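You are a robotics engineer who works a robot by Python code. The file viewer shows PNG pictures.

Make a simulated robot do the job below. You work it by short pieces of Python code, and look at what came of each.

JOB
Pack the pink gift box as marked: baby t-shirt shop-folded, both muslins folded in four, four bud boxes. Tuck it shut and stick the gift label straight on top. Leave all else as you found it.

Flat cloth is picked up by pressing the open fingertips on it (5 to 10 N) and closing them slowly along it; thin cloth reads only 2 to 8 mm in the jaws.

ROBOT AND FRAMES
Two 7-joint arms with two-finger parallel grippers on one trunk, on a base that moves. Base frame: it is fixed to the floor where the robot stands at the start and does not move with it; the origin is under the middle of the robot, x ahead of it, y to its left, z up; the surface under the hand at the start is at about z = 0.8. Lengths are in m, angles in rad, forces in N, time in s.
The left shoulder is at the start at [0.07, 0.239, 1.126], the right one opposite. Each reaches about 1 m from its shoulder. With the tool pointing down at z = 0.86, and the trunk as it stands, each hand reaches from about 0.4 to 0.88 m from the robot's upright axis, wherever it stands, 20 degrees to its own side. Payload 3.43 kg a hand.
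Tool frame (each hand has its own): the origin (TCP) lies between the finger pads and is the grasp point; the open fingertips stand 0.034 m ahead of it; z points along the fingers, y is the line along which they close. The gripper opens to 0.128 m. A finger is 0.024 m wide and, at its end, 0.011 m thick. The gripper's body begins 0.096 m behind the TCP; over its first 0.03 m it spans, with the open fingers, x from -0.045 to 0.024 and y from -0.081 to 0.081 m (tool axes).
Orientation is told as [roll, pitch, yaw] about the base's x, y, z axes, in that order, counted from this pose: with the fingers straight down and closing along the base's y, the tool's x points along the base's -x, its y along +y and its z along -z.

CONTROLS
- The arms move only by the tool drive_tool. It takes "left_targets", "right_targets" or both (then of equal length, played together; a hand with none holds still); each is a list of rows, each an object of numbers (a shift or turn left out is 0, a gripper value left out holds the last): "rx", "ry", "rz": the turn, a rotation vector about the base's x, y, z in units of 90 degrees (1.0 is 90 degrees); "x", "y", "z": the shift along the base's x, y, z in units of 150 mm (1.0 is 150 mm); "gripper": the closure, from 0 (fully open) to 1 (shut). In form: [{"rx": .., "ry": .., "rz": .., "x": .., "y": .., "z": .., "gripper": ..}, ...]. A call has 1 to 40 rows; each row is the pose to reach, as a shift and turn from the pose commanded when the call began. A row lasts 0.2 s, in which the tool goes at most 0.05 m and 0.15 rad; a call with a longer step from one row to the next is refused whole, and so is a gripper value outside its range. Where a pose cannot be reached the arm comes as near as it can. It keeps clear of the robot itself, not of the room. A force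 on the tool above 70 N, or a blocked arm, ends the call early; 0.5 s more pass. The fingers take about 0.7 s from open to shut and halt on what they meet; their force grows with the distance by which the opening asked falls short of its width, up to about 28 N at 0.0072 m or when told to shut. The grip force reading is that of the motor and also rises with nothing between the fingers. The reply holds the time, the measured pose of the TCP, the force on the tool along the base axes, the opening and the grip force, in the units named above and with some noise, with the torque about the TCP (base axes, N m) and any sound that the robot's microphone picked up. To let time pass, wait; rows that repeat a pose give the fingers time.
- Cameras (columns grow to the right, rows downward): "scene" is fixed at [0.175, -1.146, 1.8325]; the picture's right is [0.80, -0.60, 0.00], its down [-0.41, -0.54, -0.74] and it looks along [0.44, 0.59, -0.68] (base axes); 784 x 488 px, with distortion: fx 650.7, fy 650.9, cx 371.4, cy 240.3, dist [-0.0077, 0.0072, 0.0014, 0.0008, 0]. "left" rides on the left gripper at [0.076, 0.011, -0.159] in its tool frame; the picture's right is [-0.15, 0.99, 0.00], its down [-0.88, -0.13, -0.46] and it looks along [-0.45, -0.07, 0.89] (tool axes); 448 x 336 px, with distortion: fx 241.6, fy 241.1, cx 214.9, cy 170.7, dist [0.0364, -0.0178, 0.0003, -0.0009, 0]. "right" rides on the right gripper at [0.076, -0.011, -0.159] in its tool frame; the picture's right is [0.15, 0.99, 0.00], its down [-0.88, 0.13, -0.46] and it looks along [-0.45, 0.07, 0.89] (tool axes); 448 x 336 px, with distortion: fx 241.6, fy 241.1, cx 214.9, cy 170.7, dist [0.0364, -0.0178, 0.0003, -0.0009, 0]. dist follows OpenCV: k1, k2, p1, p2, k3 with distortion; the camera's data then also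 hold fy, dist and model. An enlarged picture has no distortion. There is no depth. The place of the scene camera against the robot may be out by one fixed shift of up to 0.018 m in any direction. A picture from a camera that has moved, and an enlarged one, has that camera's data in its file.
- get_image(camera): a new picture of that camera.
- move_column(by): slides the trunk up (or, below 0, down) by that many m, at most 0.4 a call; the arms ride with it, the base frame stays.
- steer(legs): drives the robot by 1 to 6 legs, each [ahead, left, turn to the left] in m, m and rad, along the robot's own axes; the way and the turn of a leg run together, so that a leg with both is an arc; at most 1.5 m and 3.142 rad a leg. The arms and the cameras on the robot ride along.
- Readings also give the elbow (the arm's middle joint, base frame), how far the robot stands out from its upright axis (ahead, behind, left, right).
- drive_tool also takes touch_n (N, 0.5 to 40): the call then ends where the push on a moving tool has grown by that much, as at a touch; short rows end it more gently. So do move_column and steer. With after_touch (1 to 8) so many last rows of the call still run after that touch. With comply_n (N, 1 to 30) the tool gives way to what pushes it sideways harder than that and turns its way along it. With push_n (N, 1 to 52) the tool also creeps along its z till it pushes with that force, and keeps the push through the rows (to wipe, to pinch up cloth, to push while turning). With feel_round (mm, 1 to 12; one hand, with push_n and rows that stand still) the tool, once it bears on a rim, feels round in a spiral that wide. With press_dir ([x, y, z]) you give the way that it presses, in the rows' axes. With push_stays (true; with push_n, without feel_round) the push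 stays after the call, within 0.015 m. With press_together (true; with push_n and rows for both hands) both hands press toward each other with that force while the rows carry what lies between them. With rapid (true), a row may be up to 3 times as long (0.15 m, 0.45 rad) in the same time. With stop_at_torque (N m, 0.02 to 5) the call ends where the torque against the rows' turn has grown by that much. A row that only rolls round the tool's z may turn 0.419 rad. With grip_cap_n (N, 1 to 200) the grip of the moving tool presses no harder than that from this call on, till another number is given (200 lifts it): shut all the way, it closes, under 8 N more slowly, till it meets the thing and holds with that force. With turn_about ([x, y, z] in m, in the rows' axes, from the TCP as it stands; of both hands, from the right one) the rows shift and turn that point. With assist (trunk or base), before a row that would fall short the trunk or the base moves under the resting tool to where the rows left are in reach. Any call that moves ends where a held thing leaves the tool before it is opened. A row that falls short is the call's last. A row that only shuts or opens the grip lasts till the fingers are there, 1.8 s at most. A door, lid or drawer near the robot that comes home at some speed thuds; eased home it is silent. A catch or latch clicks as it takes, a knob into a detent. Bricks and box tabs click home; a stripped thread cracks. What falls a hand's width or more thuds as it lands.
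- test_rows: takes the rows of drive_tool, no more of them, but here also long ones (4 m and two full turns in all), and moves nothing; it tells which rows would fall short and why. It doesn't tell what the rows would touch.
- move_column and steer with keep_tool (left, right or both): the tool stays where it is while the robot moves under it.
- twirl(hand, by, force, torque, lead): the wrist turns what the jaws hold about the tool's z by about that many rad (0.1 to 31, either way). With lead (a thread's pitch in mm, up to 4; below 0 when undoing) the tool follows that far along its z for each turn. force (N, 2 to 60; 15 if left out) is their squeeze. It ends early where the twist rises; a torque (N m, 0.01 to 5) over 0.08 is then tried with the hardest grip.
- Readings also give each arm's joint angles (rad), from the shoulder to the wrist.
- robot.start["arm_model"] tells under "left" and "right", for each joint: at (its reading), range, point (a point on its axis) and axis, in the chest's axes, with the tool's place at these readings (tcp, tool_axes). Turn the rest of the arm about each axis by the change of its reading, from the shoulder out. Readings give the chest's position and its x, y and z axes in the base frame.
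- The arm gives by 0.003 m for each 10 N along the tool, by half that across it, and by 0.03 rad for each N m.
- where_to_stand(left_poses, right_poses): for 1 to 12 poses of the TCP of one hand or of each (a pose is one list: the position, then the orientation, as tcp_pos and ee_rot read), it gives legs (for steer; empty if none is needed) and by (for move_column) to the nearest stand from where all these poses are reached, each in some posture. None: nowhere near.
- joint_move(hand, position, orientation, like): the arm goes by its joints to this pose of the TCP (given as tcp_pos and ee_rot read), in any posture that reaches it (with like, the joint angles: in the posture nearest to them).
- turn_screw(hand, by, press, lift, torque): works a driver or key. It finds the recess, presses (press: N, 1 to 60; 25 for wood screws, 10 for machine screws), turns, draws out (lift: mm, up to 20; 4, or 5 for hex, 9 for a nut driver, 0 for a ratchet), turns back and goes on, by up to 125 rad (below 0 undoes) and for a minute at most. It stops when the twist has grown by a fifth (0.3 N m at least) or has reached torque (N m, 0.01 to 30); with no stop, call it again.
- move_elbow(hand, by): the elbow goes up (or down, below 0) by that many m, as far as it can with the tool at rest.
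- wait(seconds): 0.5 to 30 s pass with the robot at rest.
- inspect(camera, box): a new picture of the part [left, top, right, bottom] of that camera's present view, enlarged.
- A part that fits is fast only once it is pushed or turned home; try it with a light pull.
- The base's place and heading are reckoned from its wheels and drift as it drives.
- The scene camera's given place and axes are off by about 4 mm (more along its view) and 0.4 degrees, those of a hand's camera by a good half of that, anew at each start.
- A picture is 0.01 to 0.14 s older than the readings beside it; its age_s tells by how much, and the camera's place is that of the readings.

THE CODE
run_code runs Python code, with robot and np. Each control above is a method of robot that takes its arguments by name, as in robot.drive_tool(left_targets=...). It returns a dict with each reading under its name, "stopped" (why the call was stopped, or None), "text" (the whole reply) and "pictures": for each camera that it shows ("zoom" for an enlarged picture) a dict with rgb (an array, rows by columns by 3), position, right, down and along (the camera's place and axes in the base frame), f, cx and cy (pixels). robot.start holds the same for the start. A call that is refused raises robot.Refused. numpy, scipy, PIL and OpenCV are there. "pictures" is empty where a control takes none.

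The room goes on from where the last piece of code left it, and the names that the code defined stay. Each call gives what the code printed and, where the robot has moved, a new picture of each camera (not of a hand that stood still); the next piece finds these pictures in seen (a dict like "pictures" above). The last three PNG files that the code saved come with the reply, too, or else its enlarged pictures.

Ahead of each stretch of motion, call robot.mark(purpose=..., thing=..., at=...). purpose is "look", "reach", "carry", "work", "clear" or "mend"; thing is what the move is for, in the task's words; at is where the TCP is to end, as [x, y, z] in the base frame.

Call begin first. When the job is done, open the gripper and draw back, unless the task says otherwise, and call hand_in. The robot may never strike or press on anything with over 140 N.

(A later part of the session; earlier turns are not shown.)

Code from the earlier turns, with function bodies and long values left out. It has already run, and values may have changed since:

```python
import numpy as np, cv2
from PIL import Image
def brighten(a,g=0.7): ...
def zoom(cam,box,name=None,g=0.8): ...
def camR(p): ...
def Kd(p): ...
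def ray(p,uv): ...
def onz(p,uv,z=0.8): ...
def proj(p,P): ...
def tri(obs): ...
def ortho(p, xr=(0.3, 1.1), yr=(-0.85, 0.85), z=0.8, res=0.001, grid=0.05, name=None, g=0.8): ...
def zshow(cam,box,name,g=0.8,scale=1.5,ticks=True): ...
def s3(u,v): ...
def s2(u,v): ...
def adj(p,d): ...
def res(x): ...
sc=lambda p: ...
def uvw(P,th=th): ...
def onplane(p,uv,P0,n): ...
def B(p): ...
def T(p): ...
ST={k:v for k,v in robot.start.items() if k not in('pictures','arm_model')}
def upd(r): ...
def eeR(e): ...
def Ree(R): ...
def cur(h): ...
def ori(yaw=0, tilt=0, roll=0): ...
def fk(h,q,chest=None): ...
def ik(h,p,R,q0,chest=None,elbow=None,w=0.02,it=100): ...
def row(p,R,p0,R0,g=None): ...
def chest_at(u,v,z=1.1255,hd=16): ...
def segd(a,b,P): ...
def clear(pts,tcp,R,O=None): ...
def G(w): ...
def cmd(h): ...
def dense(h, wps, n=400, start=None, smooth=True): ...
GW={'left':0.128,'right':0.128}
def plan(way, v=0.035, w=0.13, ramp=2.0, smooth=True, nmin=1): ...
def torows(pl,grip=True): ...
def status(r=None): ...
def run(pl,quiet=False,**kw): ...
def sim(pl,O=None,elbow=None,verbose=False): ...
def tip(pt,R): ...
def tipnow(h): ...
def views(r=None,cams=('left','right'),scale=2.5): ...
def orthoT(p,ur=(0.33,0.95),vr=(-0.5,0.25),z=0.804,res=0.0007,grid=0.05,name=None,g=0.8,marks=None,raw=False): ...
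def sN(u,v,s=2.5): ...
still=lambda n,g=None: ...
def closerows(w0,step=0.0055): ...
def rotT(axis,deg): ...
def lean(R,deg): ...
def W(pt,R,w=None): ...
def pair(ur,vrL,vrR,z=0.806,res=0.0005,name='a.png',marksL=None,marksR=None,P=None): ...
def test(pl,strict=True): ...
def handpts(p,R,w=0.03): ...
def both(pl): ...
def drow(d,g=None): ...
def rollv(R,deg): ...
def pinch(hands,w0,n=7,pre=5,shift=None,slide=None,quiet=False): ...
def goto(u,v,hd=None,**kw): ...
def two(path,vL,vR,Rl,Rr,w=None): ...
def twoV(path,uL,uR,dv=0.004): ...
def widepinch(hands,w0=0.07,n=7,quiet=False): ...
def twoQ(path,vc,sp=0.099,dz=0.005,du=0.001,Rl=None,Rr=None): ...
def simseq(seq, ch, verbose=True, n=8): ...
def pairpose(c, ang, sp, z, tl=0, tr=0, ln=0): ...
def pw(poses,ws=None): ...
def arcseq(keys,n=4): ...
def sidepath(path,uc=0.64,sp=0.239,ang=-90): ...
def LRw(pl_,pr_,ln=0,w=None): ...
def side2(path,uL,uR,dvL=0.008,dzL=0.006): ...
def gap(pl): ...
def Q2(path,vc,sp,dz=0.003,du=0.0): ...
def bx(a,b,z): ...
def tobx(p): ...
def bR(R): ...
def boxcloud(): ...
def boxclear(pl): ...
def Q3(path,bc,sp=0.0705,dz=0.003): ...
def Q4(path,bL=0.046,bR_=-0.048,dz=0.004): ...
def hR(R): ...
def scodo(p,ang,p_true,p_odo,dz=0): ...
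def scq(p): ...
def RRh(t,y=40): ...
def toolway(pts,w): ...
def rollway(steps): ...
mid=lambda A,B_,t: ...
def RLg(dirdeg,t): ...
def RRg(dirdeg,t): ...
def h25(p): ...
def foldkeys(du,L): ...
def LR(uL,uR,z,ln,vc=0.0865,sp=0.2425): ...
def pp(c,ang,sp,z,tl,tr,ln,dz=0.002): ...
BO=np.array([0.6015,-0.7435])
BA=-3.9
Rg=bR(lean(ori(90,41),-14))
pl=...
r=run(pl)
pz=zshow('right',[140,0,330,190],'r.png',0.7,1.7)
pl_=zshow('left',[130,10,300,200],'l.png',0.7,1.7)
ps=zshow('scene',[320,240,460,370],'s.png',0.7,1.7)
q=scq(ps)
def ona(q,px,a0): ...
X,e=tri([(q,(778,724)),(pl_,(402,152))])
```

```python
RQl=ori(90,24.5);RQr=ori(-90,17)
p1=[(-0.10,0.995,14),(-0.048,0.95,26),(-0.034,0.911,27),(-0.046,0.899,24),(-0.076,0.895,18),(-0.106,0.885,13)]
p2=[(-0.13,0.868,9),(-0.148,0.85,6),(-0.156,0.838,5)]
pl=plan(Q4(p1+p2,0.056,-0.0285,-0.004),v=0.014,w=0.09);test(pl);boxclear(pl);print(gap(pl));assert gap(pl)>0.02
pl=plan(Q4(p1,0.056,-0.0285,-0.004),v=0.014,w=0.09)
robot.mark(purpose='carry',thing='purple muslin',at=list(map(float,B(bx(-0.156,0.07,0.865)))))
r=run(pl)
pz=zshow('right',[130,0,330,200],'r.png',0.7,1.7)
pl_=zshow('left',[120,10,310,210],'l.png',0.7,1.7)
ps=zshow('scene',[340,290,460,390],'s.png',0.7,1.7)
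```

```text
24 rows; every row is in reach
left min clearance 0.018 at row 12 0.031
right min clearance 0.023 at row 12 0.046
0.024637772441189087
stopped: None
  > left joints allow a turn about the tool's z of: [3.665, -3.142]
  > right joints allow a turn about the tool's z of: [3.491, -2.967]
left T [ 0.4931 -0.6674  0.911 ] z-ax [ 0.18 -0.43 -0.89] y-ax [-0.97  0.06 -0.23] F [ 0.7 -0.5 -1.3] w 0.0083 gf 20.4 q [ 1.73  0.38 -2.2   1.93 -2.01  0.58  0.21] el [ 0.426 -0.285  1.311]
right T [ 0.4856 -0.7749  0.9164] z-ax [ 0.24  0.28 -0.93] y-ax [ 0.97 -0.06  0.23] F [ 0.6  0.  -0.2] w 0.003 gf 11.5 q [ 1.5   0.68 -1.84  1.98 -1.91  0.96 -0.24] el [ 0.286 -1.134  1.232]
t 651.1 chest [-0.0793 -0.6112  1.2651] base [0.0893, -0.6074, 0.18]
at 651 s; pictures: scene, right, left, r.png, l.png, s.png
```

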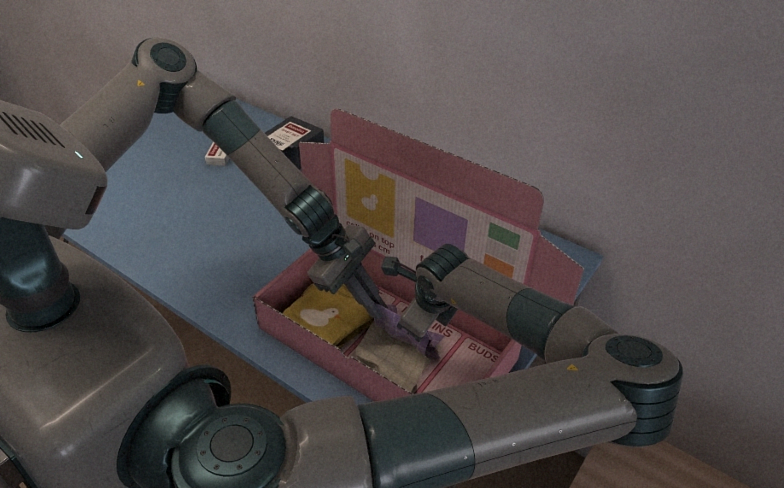

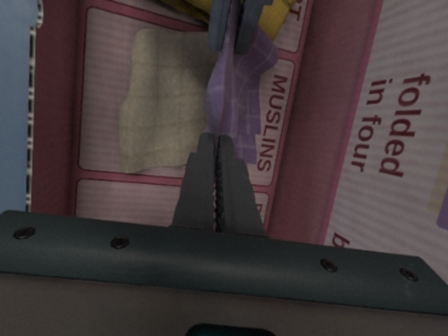

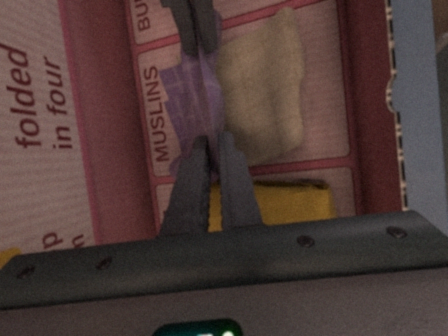

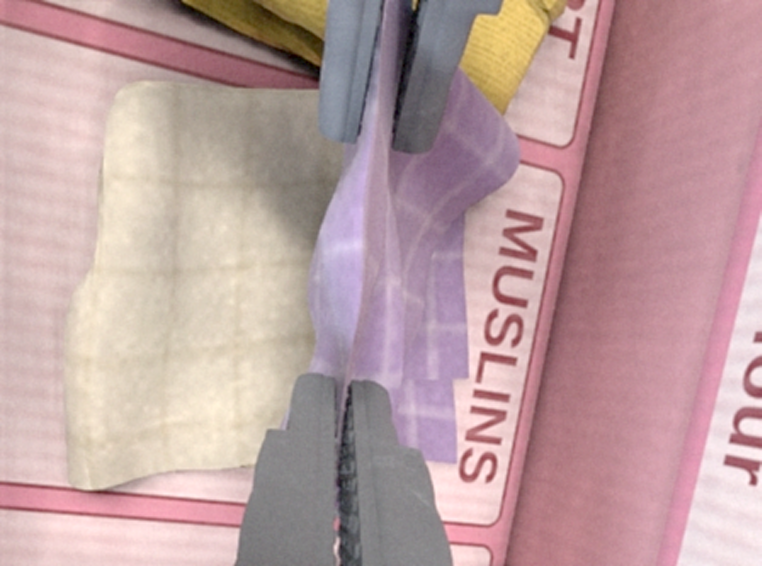

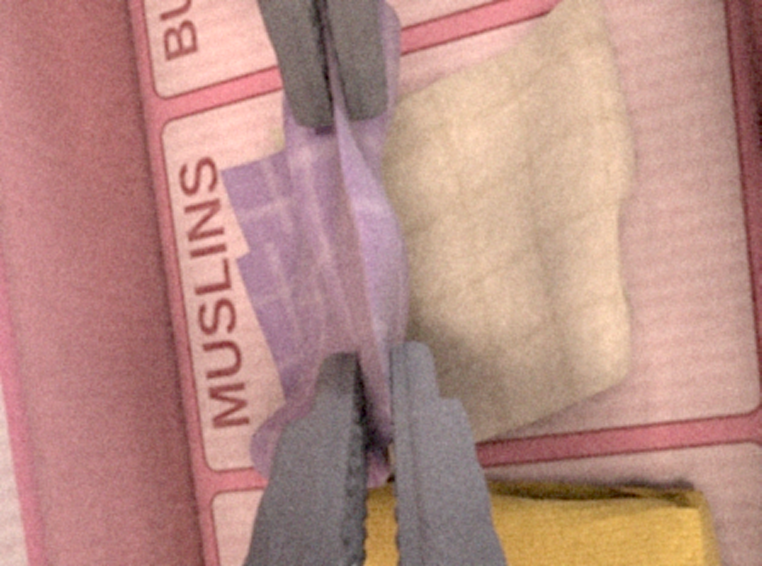

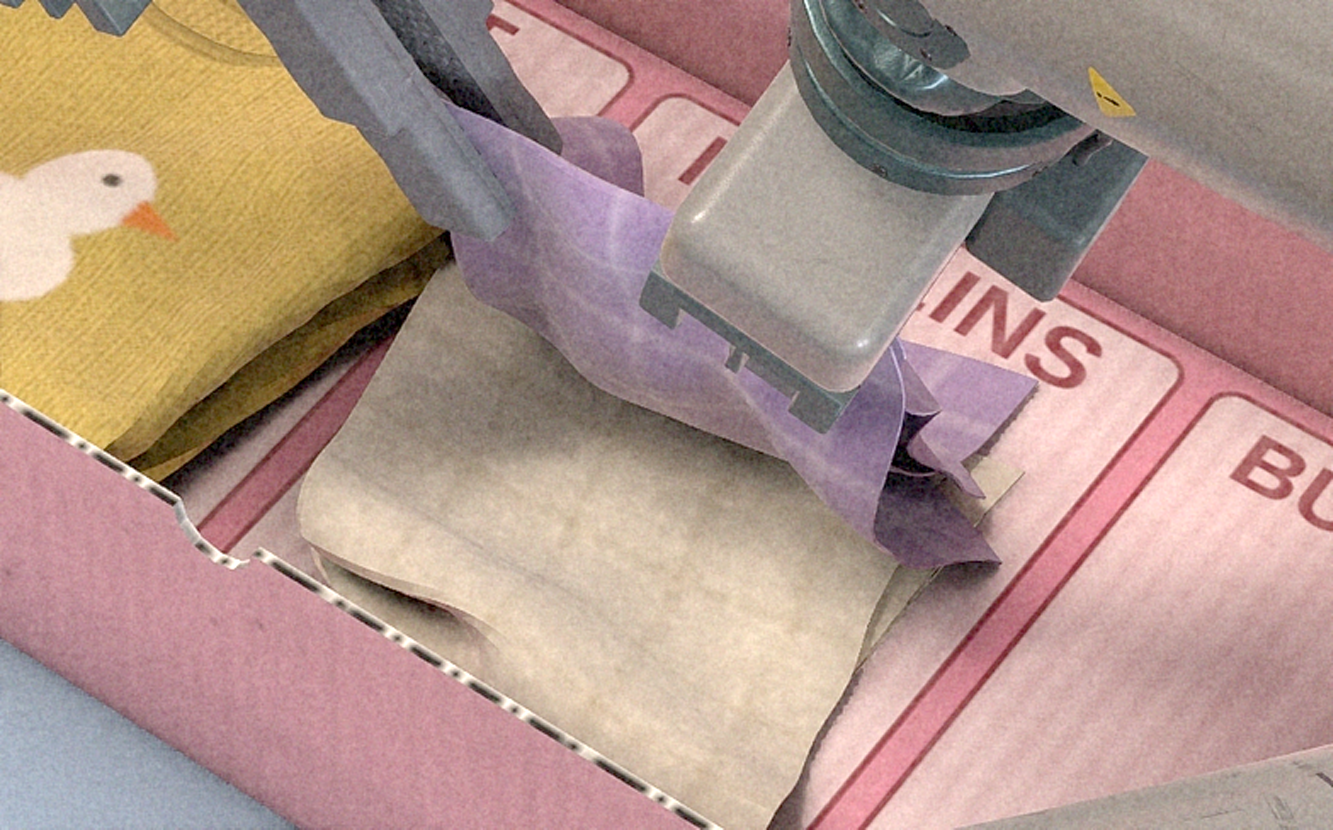

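```python
p2=[(-0.131,0.871,9),(-0.151,0.853,6),(-0.162,0.839,5)]
pl=plan(Q4(p2,0.055,-0.0295,-0.004),v=0.012,w=0.09);test(pl);boxclear(pl)
r=run(pl)
pz=zshow('right',[130,0,340,210],'r.png',0.7,1.7)
pl_=zshow('left',[90,10,300,220],'l.png',0.7,1.7)
ps=zshow('scene',[340,300,460,400],'s.png',0.7,1.7)
```

```text
8 rows; every row is in reach
left min clearance 0.034 at row 7 0.034
right min clearance 0.048 at row 7 0.048
stopped: None
  > left joints allow a turn about the tool's z of: [3.665, -3.142]
  > right joints allow a turn about the tool's z of: [3.316, -2.967]
left T [ 0.4414 -0.6648  0.8655] z-ax [ 0.05 -0.42 -0.91] y-ax [-0.99  0.07 -0.09] F [ 0.8 -1.7 -0.6] w 0.0085 gf 20.1 q [ 1.62  0.39 -2.17  1.95 -1.95  0.6   0.17] el [ 0.427 -0.281  1.265]
right T [ 0.4342 -0.7725  0.8712] z-ax [ 0.1   0.29 -0.95] y-ax [ 0.99 -0.06  0.09] F [ 1.3  1.7 -0.3] w 0.003 gf 11.1 q [ 1.45  0.68 -1.88  2.   -1.86  0.95 -0.23] el [ 0.283 -1.135  1.209]
t 653.3 chest [-0.0796 -0.6112  1.2618] base [0.0893, -0.6073, 0.18]
at 653 s; pictures: scene, right, left, r.png, l.png, s.png
```

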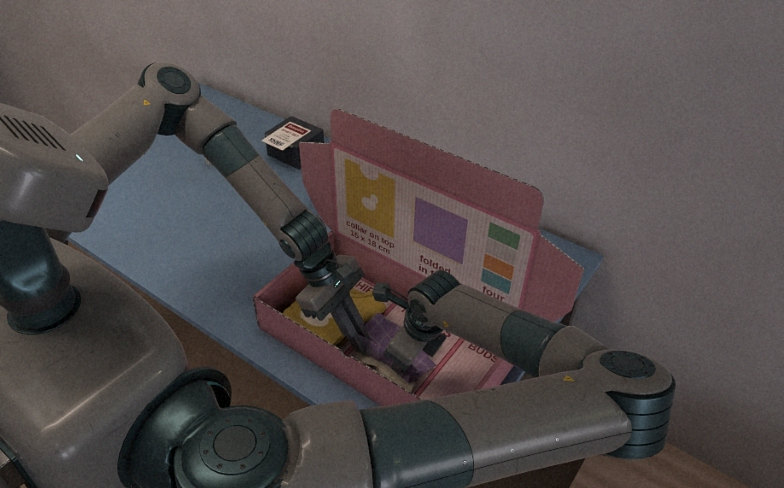

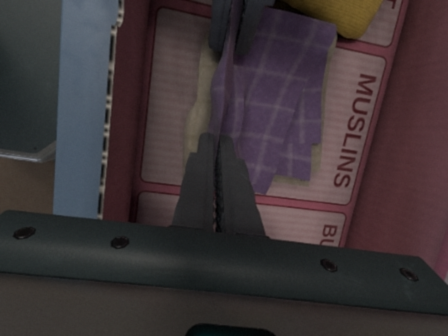

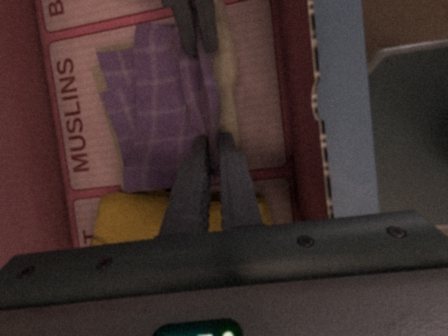

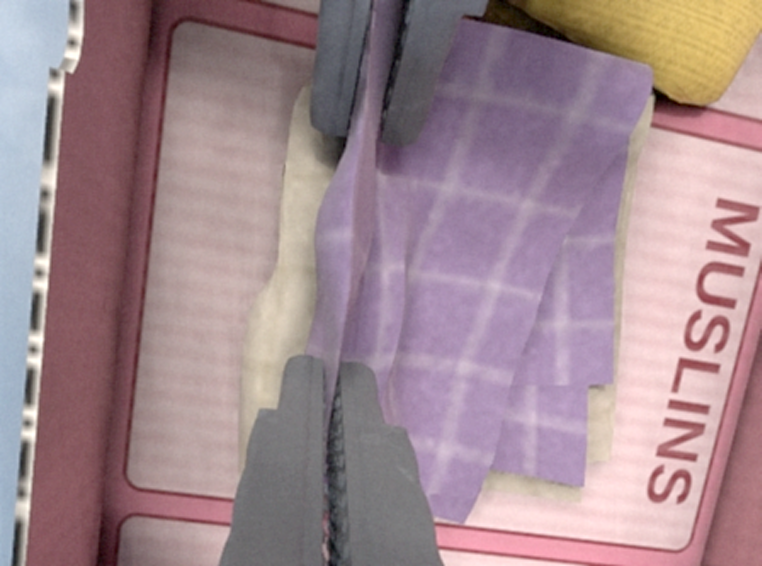

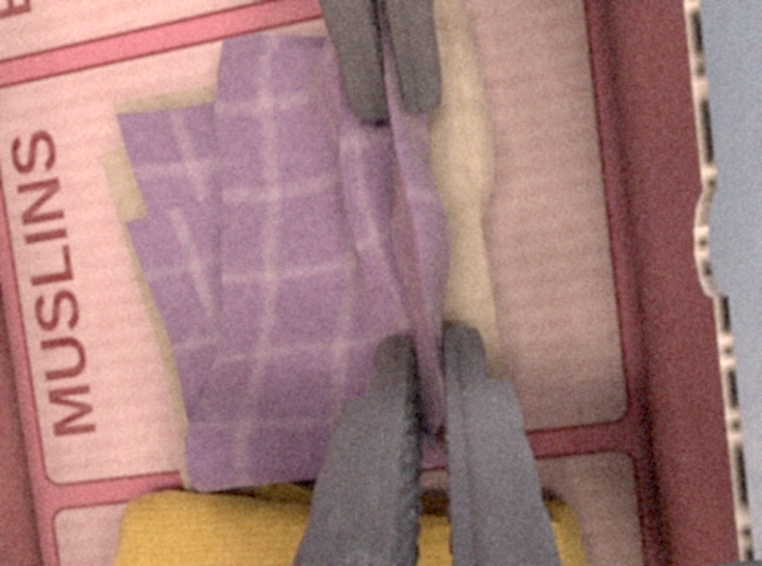

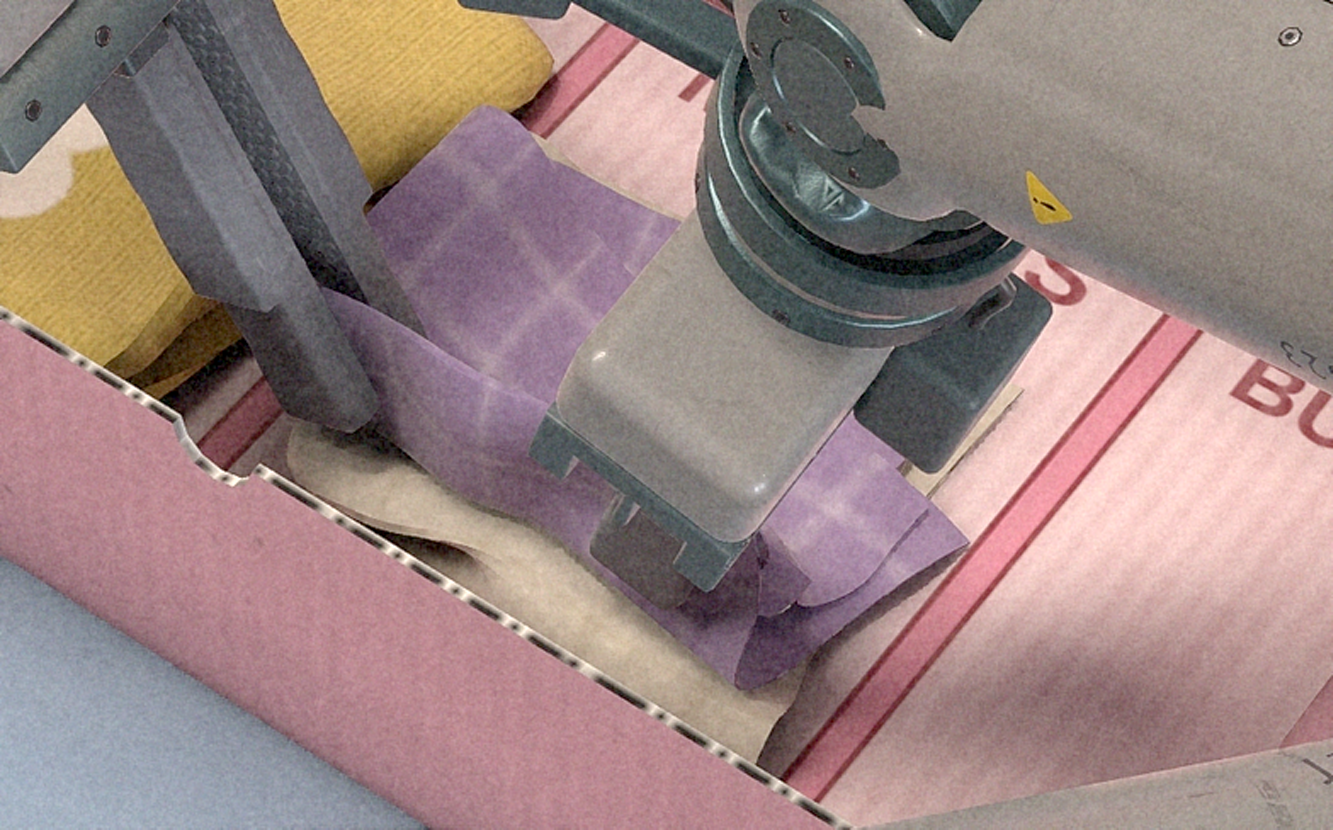

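```python
def orthoB(p,ar=(-0.24,0.01),br=(-0.12,0.12),z=0.812,res=0.0004,grid=0.05,g=0.7,marks=None):
    xs=np.arange(ar[1],ar[0],-res);ys=np.arange(br[1],br[0],-res)
    X,Y=np.meshgrid(xs,ys,indexing='ij');c,s=np.cos(np.radians(BA)),np.sin(np.radians(BA))
    Pt=np.c_[BO[0]+c*X.ravel()-s*Y.ravel(),BO[1]+s*X.ravel()+c*Y.ravel(),np.full(X.size,z)]
    uv=proj(p,B(Pt)).astype(np.float32)
    im=np.ascontiguousarray(cv2.remap(brighten(p['rgb'],g),uv[:,0].reshape(X.shape),uv[:,1].reshape(X.shape),cv2.INTER_CUBIC))
    if grid:
        ov=im.copy()
        for x in np.arange(np.ceil(ar[0]/grid)*grid,ar[1],grid): r_=int(round((ar[1]-x)/res));cv2.line(ov,(0,r_),(im.shape[1],r_),(0,255,255),1)
        for y in np.arange(np.ceil(br[0]/grid)*grid,br[1],grid): c_=int(round((br[1]-y)/res));cv2.line(ov,(c_,0),(c_,im.shape[0]),(0,255,255),1)
        im=cv2.addWeighted(im,0.7,ov,0.3,0)
        for x in np.arange(np.ceil(ar[0]/grid)*grid,ar[1],grid): cv2.putText(im,'%.2f'%x,(2,int(round((ar[1]-x)/res))-2),0,0.45,(255,0,0),1)
        for y in np.arange(np.ceil(br[0]/grid)*grid,br[1],grid): cv2.putText(im,'%.2f'%y,(int(round((br[1]-y)/res))+2,12),0,0.45,(255,0,0),1)
    for m in (marks or []): cv2.drawMarker(im,(int(round((br[1]-m[1])/res)),int(round((ar[1]-m[0])/res))),(255,0,0),cv2.MARKER_CROSS,12,1)
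    return im
Image.fromarray(np.hstack([orthoB(pl_,g=1,z=0.815),orthoB(pz,g=1,z=0.815)])).save('a.png')
pz2=zshow('right',[200,60,320,200],'r.png',0.7,1.7)
ps2=zshow('scene',[385,340,435,385],'s.png',0.7,1.7)
```

```text
at 653 s; pictures: a.png, r.png, s.png
```

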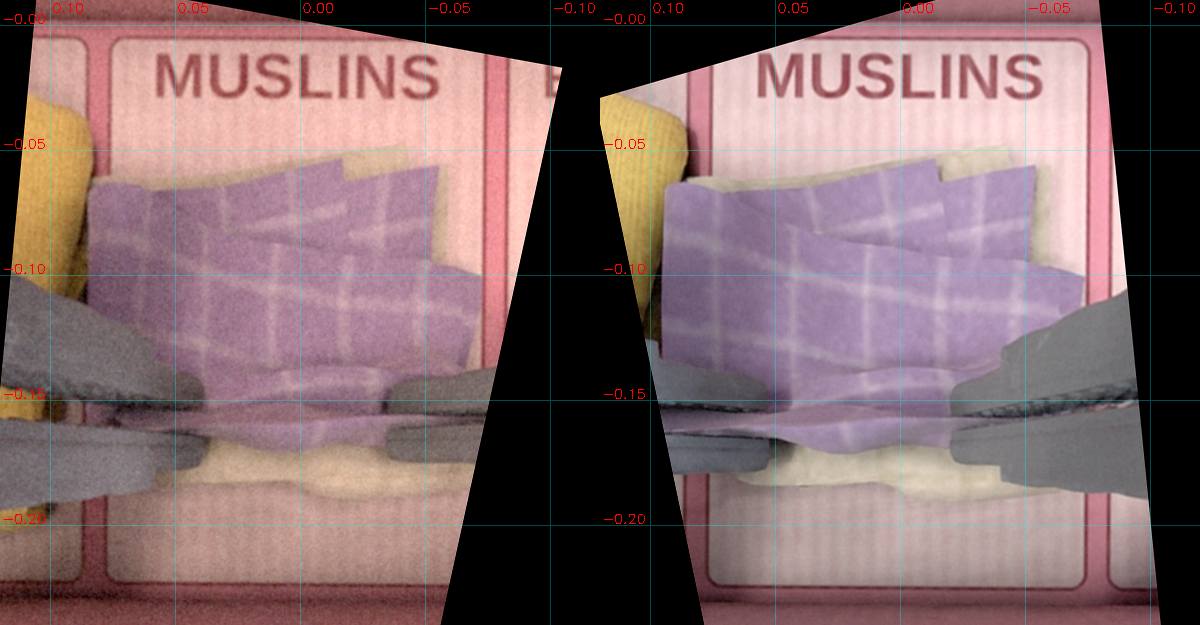

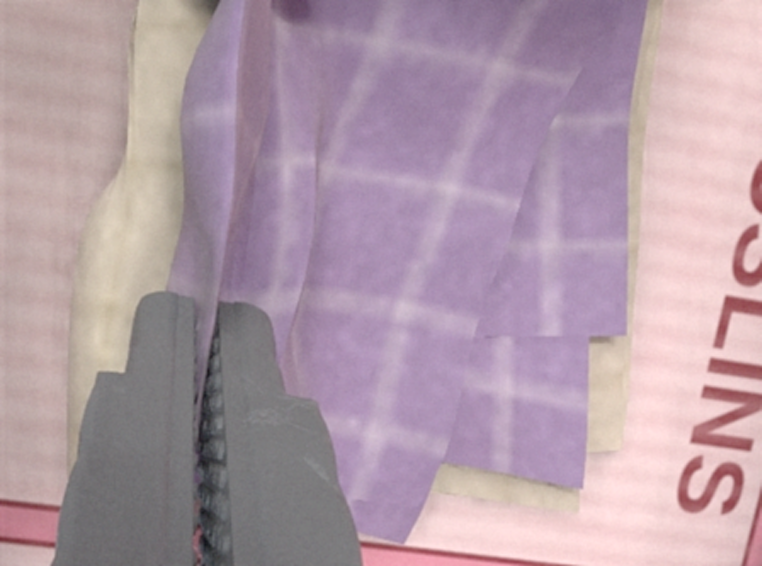

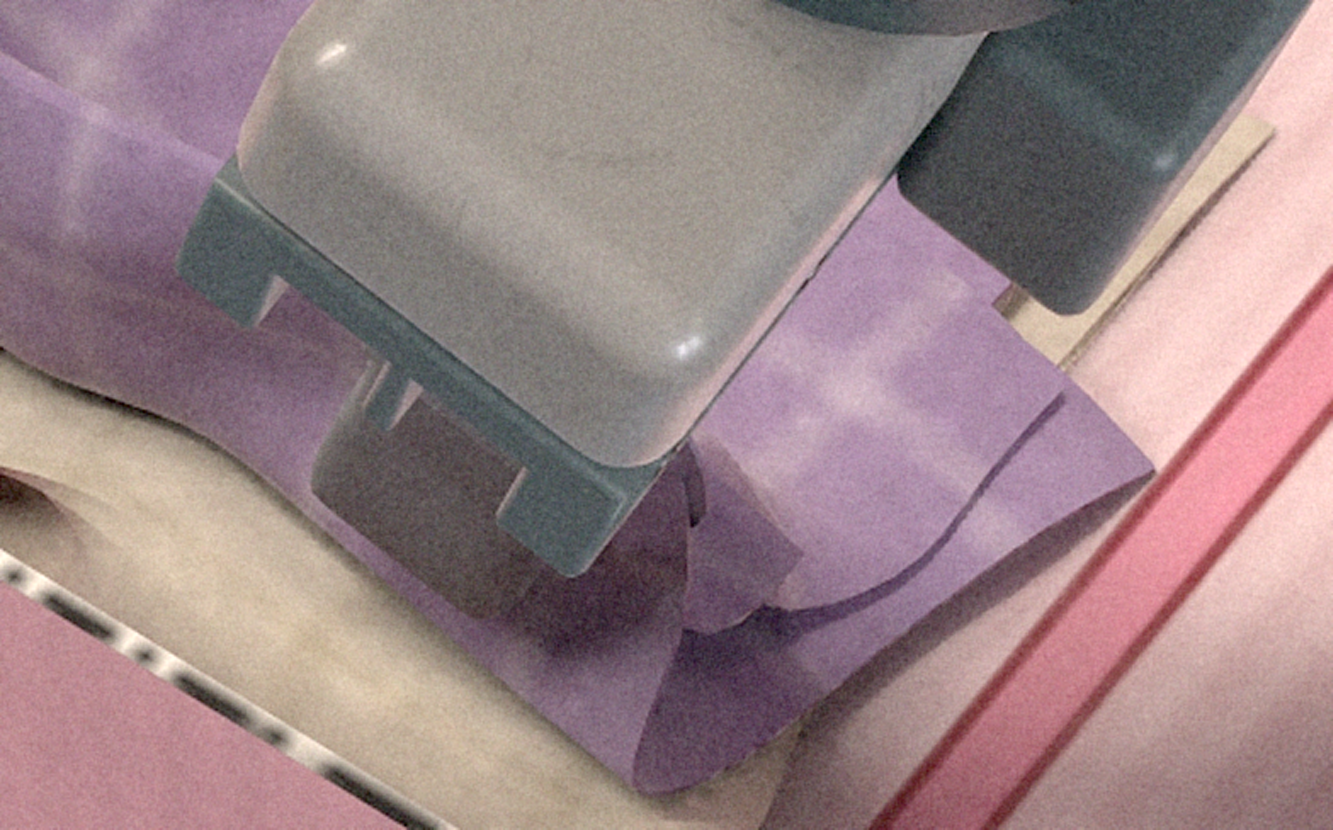

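```python
way={'left':[W(bx(-0.170,0.0535,0.832),bR(lean(RQl,5)),0)],'right':[W(bx(-0.180,-0.0295,0.834),bR(lean(RQr,5)),0)]}
pl=plan(way,v=0.008,w=0.09);test(pl);boxclear(pl);print(gap(pl))
r=run(pl)
pz=zshow('right',[130,0,360,210],'r.png',0.7,1.7)
pl_=zshow('left',[70,10,300,220],'l.png',0.7,1.7)
Image.fromarray(np.hstack([orthoB(pl_,g=1,z=0.815),orthoB(pz,g=1,z=0.815)])).save('a.png')
ps=zshow('scene',[340,300,460,400],'s.png',0.7,1.7)
```

```text
5 rows; every row is in reach
left min clearance 0.030 at row 4 0.03
right min clearance 0.029 at row 4 0.029
0.024326708125994273
stopped: None
  > left joints allow a turn about the tool's z of: [3.665, -3.84]
  > right joints allow a turn about the tool's z of: [3.316, -3.142]
left T [ 0.434  -0.6654  0.8627] z-ax [ 0.05 -0.42 -0.91] y-ax [-0.99  0.07 -0.09] F [ 0.7 -0.6 -0.3] w 0.0085 gf 20.4 q [ 1.61  0.4  -2.16  1.96 -1.98  0.62  0.2 ] el [ 0.427 -0.279  1.259]
right T [ 0.4163 -0.7713  0.8669] z-ax [ 0.1   0.29 -0.95] y-ax [ 0.99 -0.06  0.09] F [ 1.6  1.  -0.6] w 0.003 gf 11.7 q [ 1.43  0.7  -1.89  2.05 -1.91  0.96 -0.18] el [ 0.278 -1.139  1.203]
t 654.7 chest [-0.0796 -0.6112  1.2618] base [0.0893, -0.6074, 0.18]
at 655 s; pictures: scene, right, left, l.png, a.png, s.png
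```

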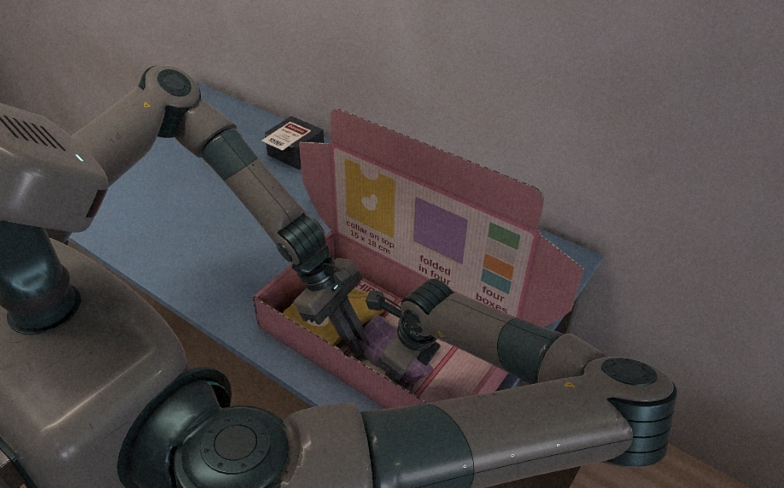

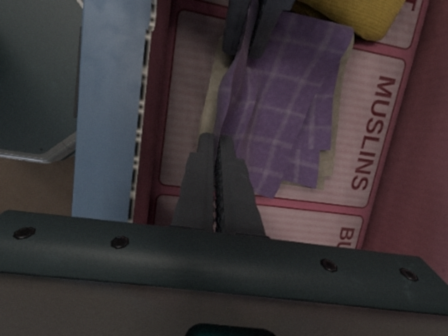

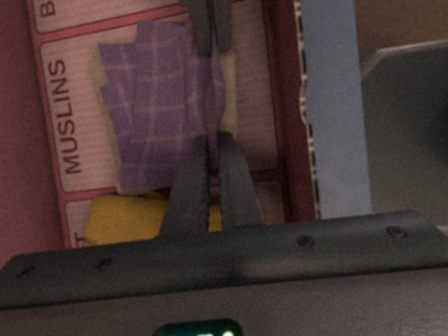

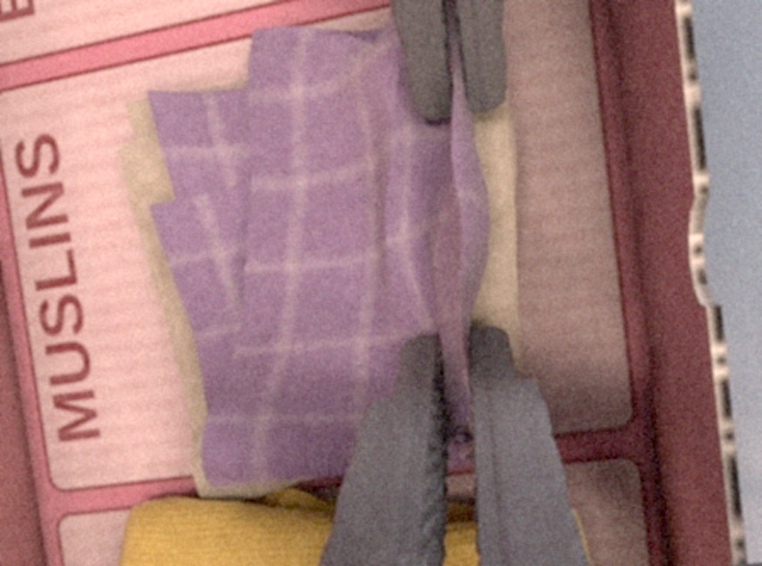

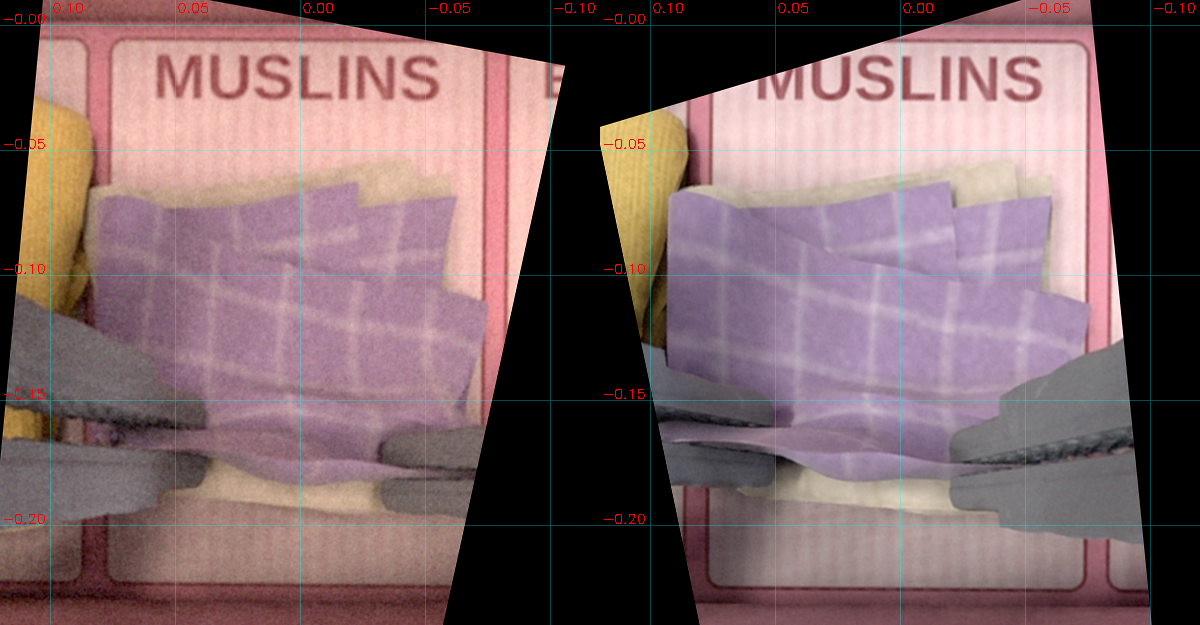

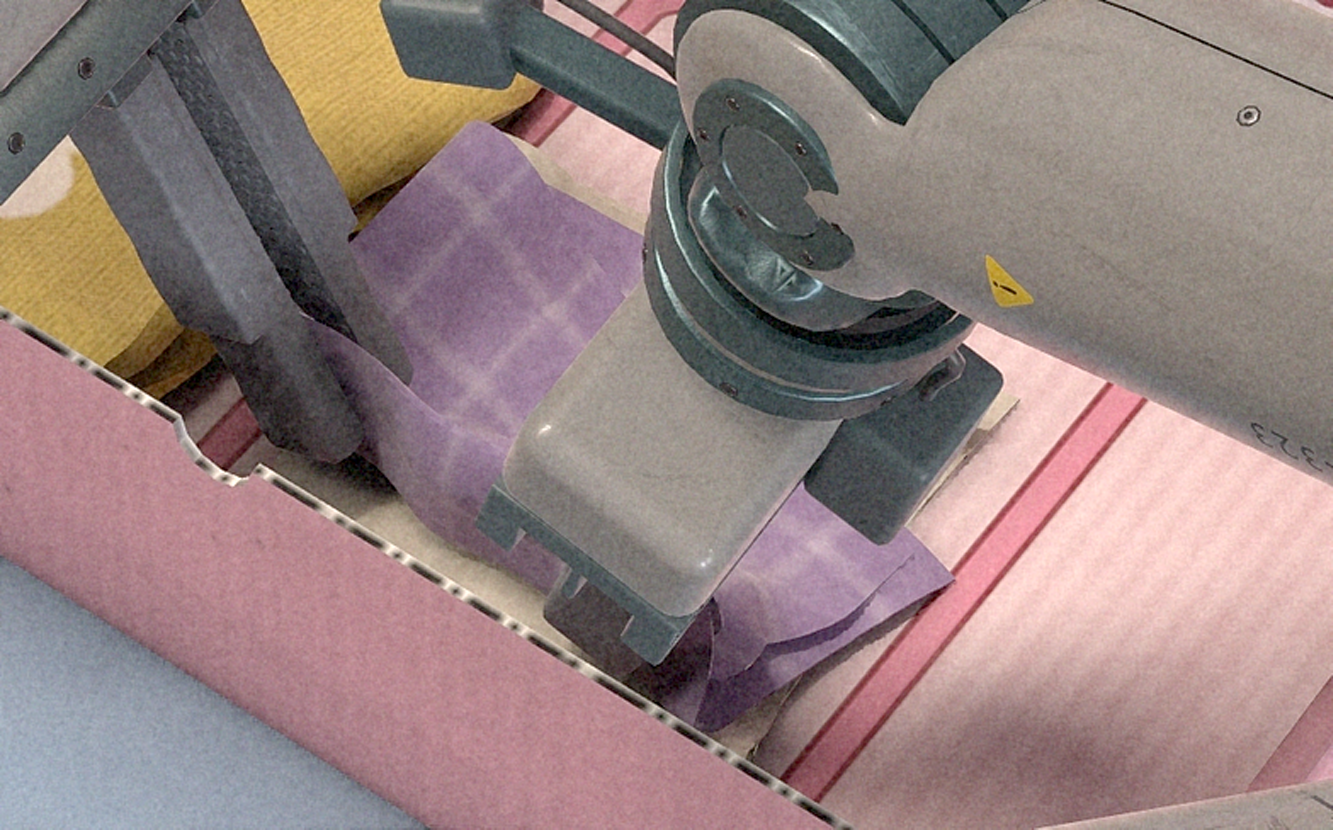

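```python
def dia(a,b,z,rot,ln=0,tl=24.5,tr=17,sp=0.0835,dz=0.004):
    c,s=np.cos(np.radians(rot)),np.sin(np.radians(rot))
    db,dzz=-sp*c+dz*(-s)*-1*0+0,0
    d=np.array([-sp,dz]);d=np.array([c*d[0]-s*d[1],s*d[0]+c*d[1]])
    return {'left':(bx(a,b,z),bR(lean(ori(90,tl-rot),ln))),'right':(bx(a,b+d[0],z+d[1]),bR(lean(ori(-90,tr+rot),ln)))}
ps_=[dia(-0.16,0.054,0.875,0,4),dia(-0.145,0.054,0.94,0,0),dia(-0.145,0.05,1.0,15),dia(-0.15,0.04,1.04,30),dia(-0.15,0.03,1.06,45)]
for s in ps_: print(tobx(s['left'][0]),tobx(s['right'][0]))
pl=plan(pw(ps_,[0]*5),v=0.022,w=0.10);test(pl);boxclear(pl);print(gap(pl));both(pl)
```

```text
[-0.16   0.054  0.875] [-0.16   -0.0295  0.879 ]
[-0.145  0.054  0.94 ] [-0.145  -0.0295  0.944 ]
[-0.145  0.05   1.   ] [-0.145  -0.0317  0.9823]
[-0.15  0.04  1.04] [-0.15   -0.0343  1.0017]
[-0.15  0.03  1.06] [-0.15   -0.0319  1.0038]
16 rows; every row is in reach
left min clearance 0.034 at row 0 0.08
right min clearance 0.032 at row 0 0.066
0.023167741576138507
left err 0.0 {'upper': 0.187, 'fore': 0.106, 'hand': 0.032} q [ 2.07 -0.12 -2.1   1.5  -1.04  1.45 -0.19] el [ 0.3782 -0.496   1.4489]
right err 0.0 {'upper': 0.249, 'fore': 0.081, 'hand': 0.034} q [ 1.2   0.98 -1.43  1.87 -0.85  0.78 -1.18] el [ 0.1749 -1.217   1.1713]
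hand-hand 0.023 arm-hand 0.109
at 655 s; pictures: scene
```

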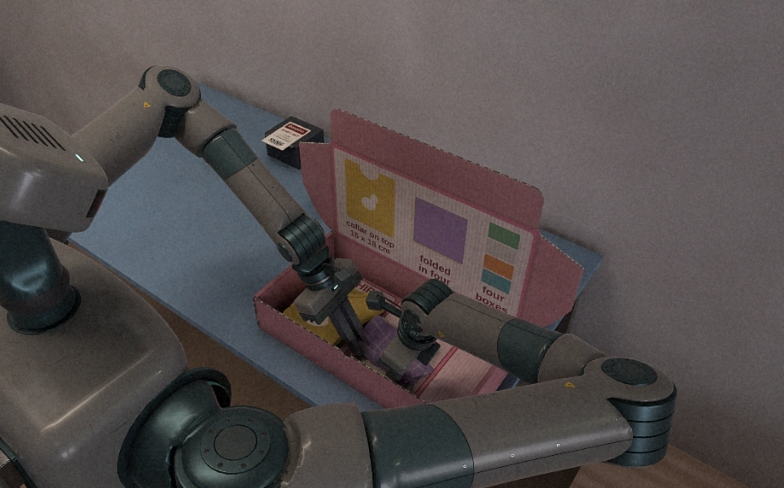

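```python
robot.mark(purpose='mend',thing='purple muslin',at=list(map(float,B(bx(-0.15,0.02,1.09)))))
r=run(pl,quiet=True);print(r['stopped'])
ps0=zshow('scene',[320,230,460,370],'s0.png',0.7,1.7)
s=ps_[-1]['right']
pl=plan({'right':[W(s[0],s[1],0.03)]},v=0.02,nmin=2);r=run(pl)
pl_=zshow('left',[110,0,320,210],'l.png',0.7,1.7)
pz=zshow('right',[130,0,330,200],'r.png',0.7,1.7)
ps=zshow('scene',[320,230,460,370],'s.png',0.7,1.7)
```

```text
None
stopped: None
  > right joints allow a turn about the tool's z of: [5.236, -1.92]
left T [ 0.4527 -0.7165  1.0918] z-ax [ 0.03  0.35 -0.94] y-ax [-1.    0.07 -0.  ] F [-0.9  0.5 -0.8] w 0.0083 gf 20.0 q [ 2.07 -0.12 -2.09  1.52 -1.04  1.45 -0.17] el [ 0.377 -0.494  1.453]
right T [ 0.4474 -0.7956  1.0196] z-ax [ 0.06  0.88 -0.47] y-ax [ 1.   -0.07 -0.  ] F [ 2.1  1.5 -2.3] w 0.0301 gf 0.1 q [ 1.2   0.99 -1.43  1.88 -0.85  0.77 -1.18] el [ 0.173 -1.218  1.174]
t 665.1 chest [-0.08   -0.613   1.2644] base [0.0893, -0.6074, 0.18]
at 665 s; pictures: scene, right, left, l.png, r.png, s.png
```

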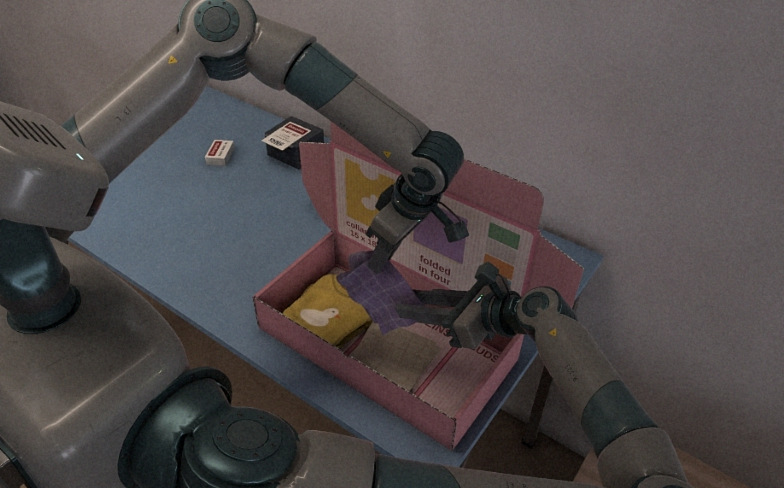

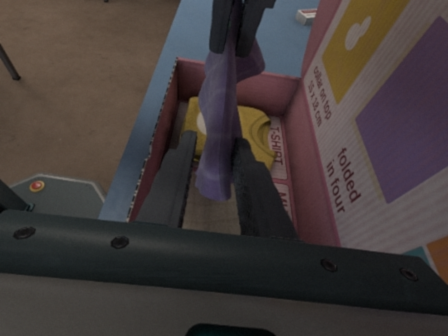

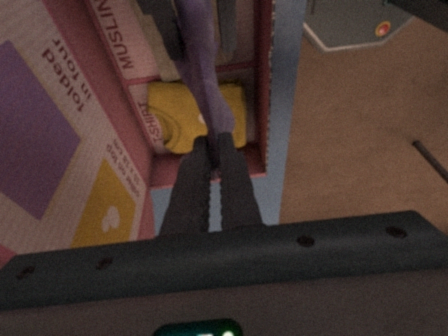

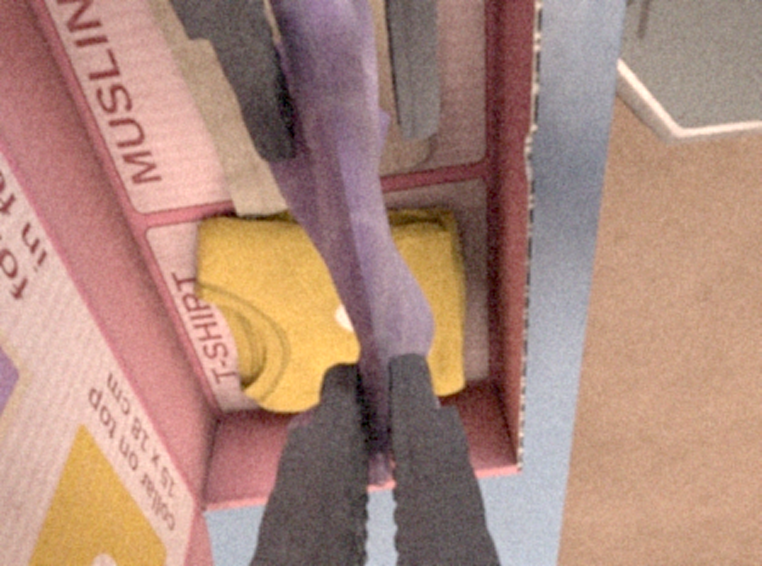

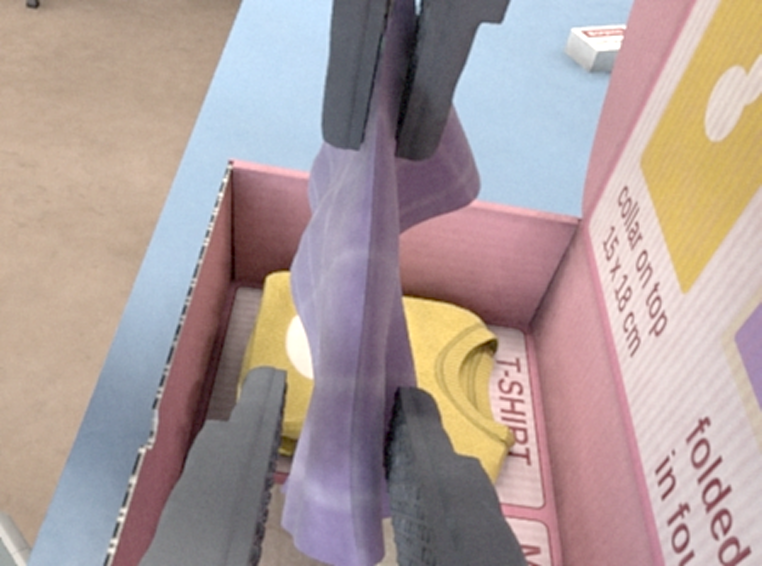

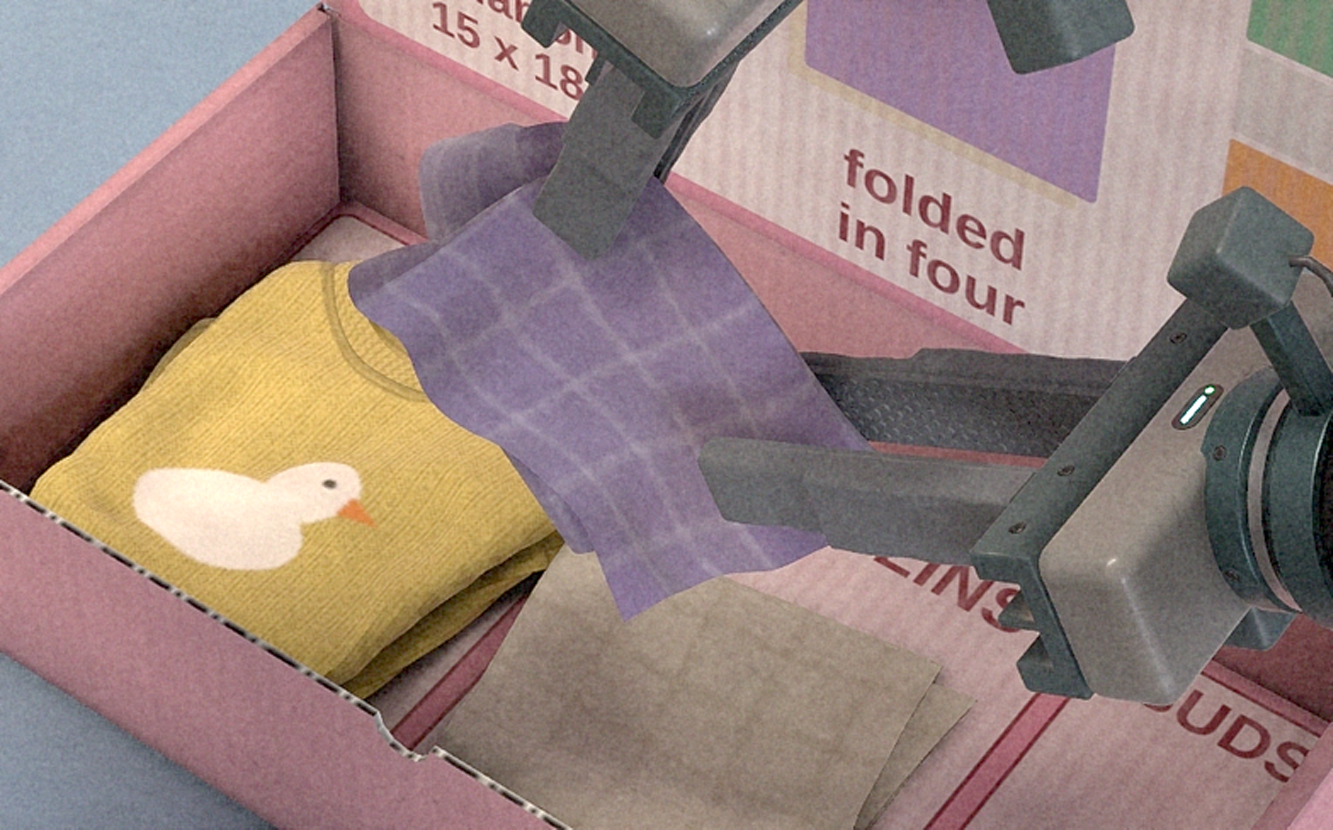

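```python
s=ps_[-1]['right'];zax=T(s[1][:,2])
pt=s[0]-0.03*zax+np.array([0,0,-0.035])
pl=plan({'right':[W(pt,bR(ori(-90,70)),0.07)]},v=0.02);test(pl);boxclear(pl);print(gap(pl));r=run(pl)
pl_=zshow('left',[110,0,320,210],'l.png',0.7,1.7)
pz=zshow('right',[130,0,330,220],'r.png',0.7,1.7)
ps=zshow('scene',[320,230,460,370],'s.png',0.7,1.7)
```

```text
4 rows; every row is in reach
right min clearance 0.055 at row 3 0.055
0.030035837709435215
stopped: None
  > right joints allow a turn about the tool's z of: [5.411, -1.745]
left T [ 0.4532 -0.7167  1.0919] z-ax [ 0.03  0.35 -0.94] y-ax [-1.    0.07 -0.  ] F [-0.8  0.4 -0.9] w 0.0083 gf 19.5 q [ 2.07 -0.12 -2.09  1.52 -1.04  1.45 -0.17] el [ 0.377 -0.494  1.452]
right T [ 0.446  -0.8239  0.9945] z-ax [ 0.06  0.94 -0.34] y-ax [ 1.   -0.07 -0.  ] F [ 2.1  1.2 -2.5] w 0.0702 gf 0.0 q [ 1.02  1.01 -1.31  1.78 -0.66  0.84 -1.46] el [ 0.147 -1.222  1.139]
t 666.5 chest [-0.0801 -0.6131  1.2644] base [0.0893, -0.6073, 0.18]
at 667 s; pictures: scene, right, l.png, r.png, s.png
```

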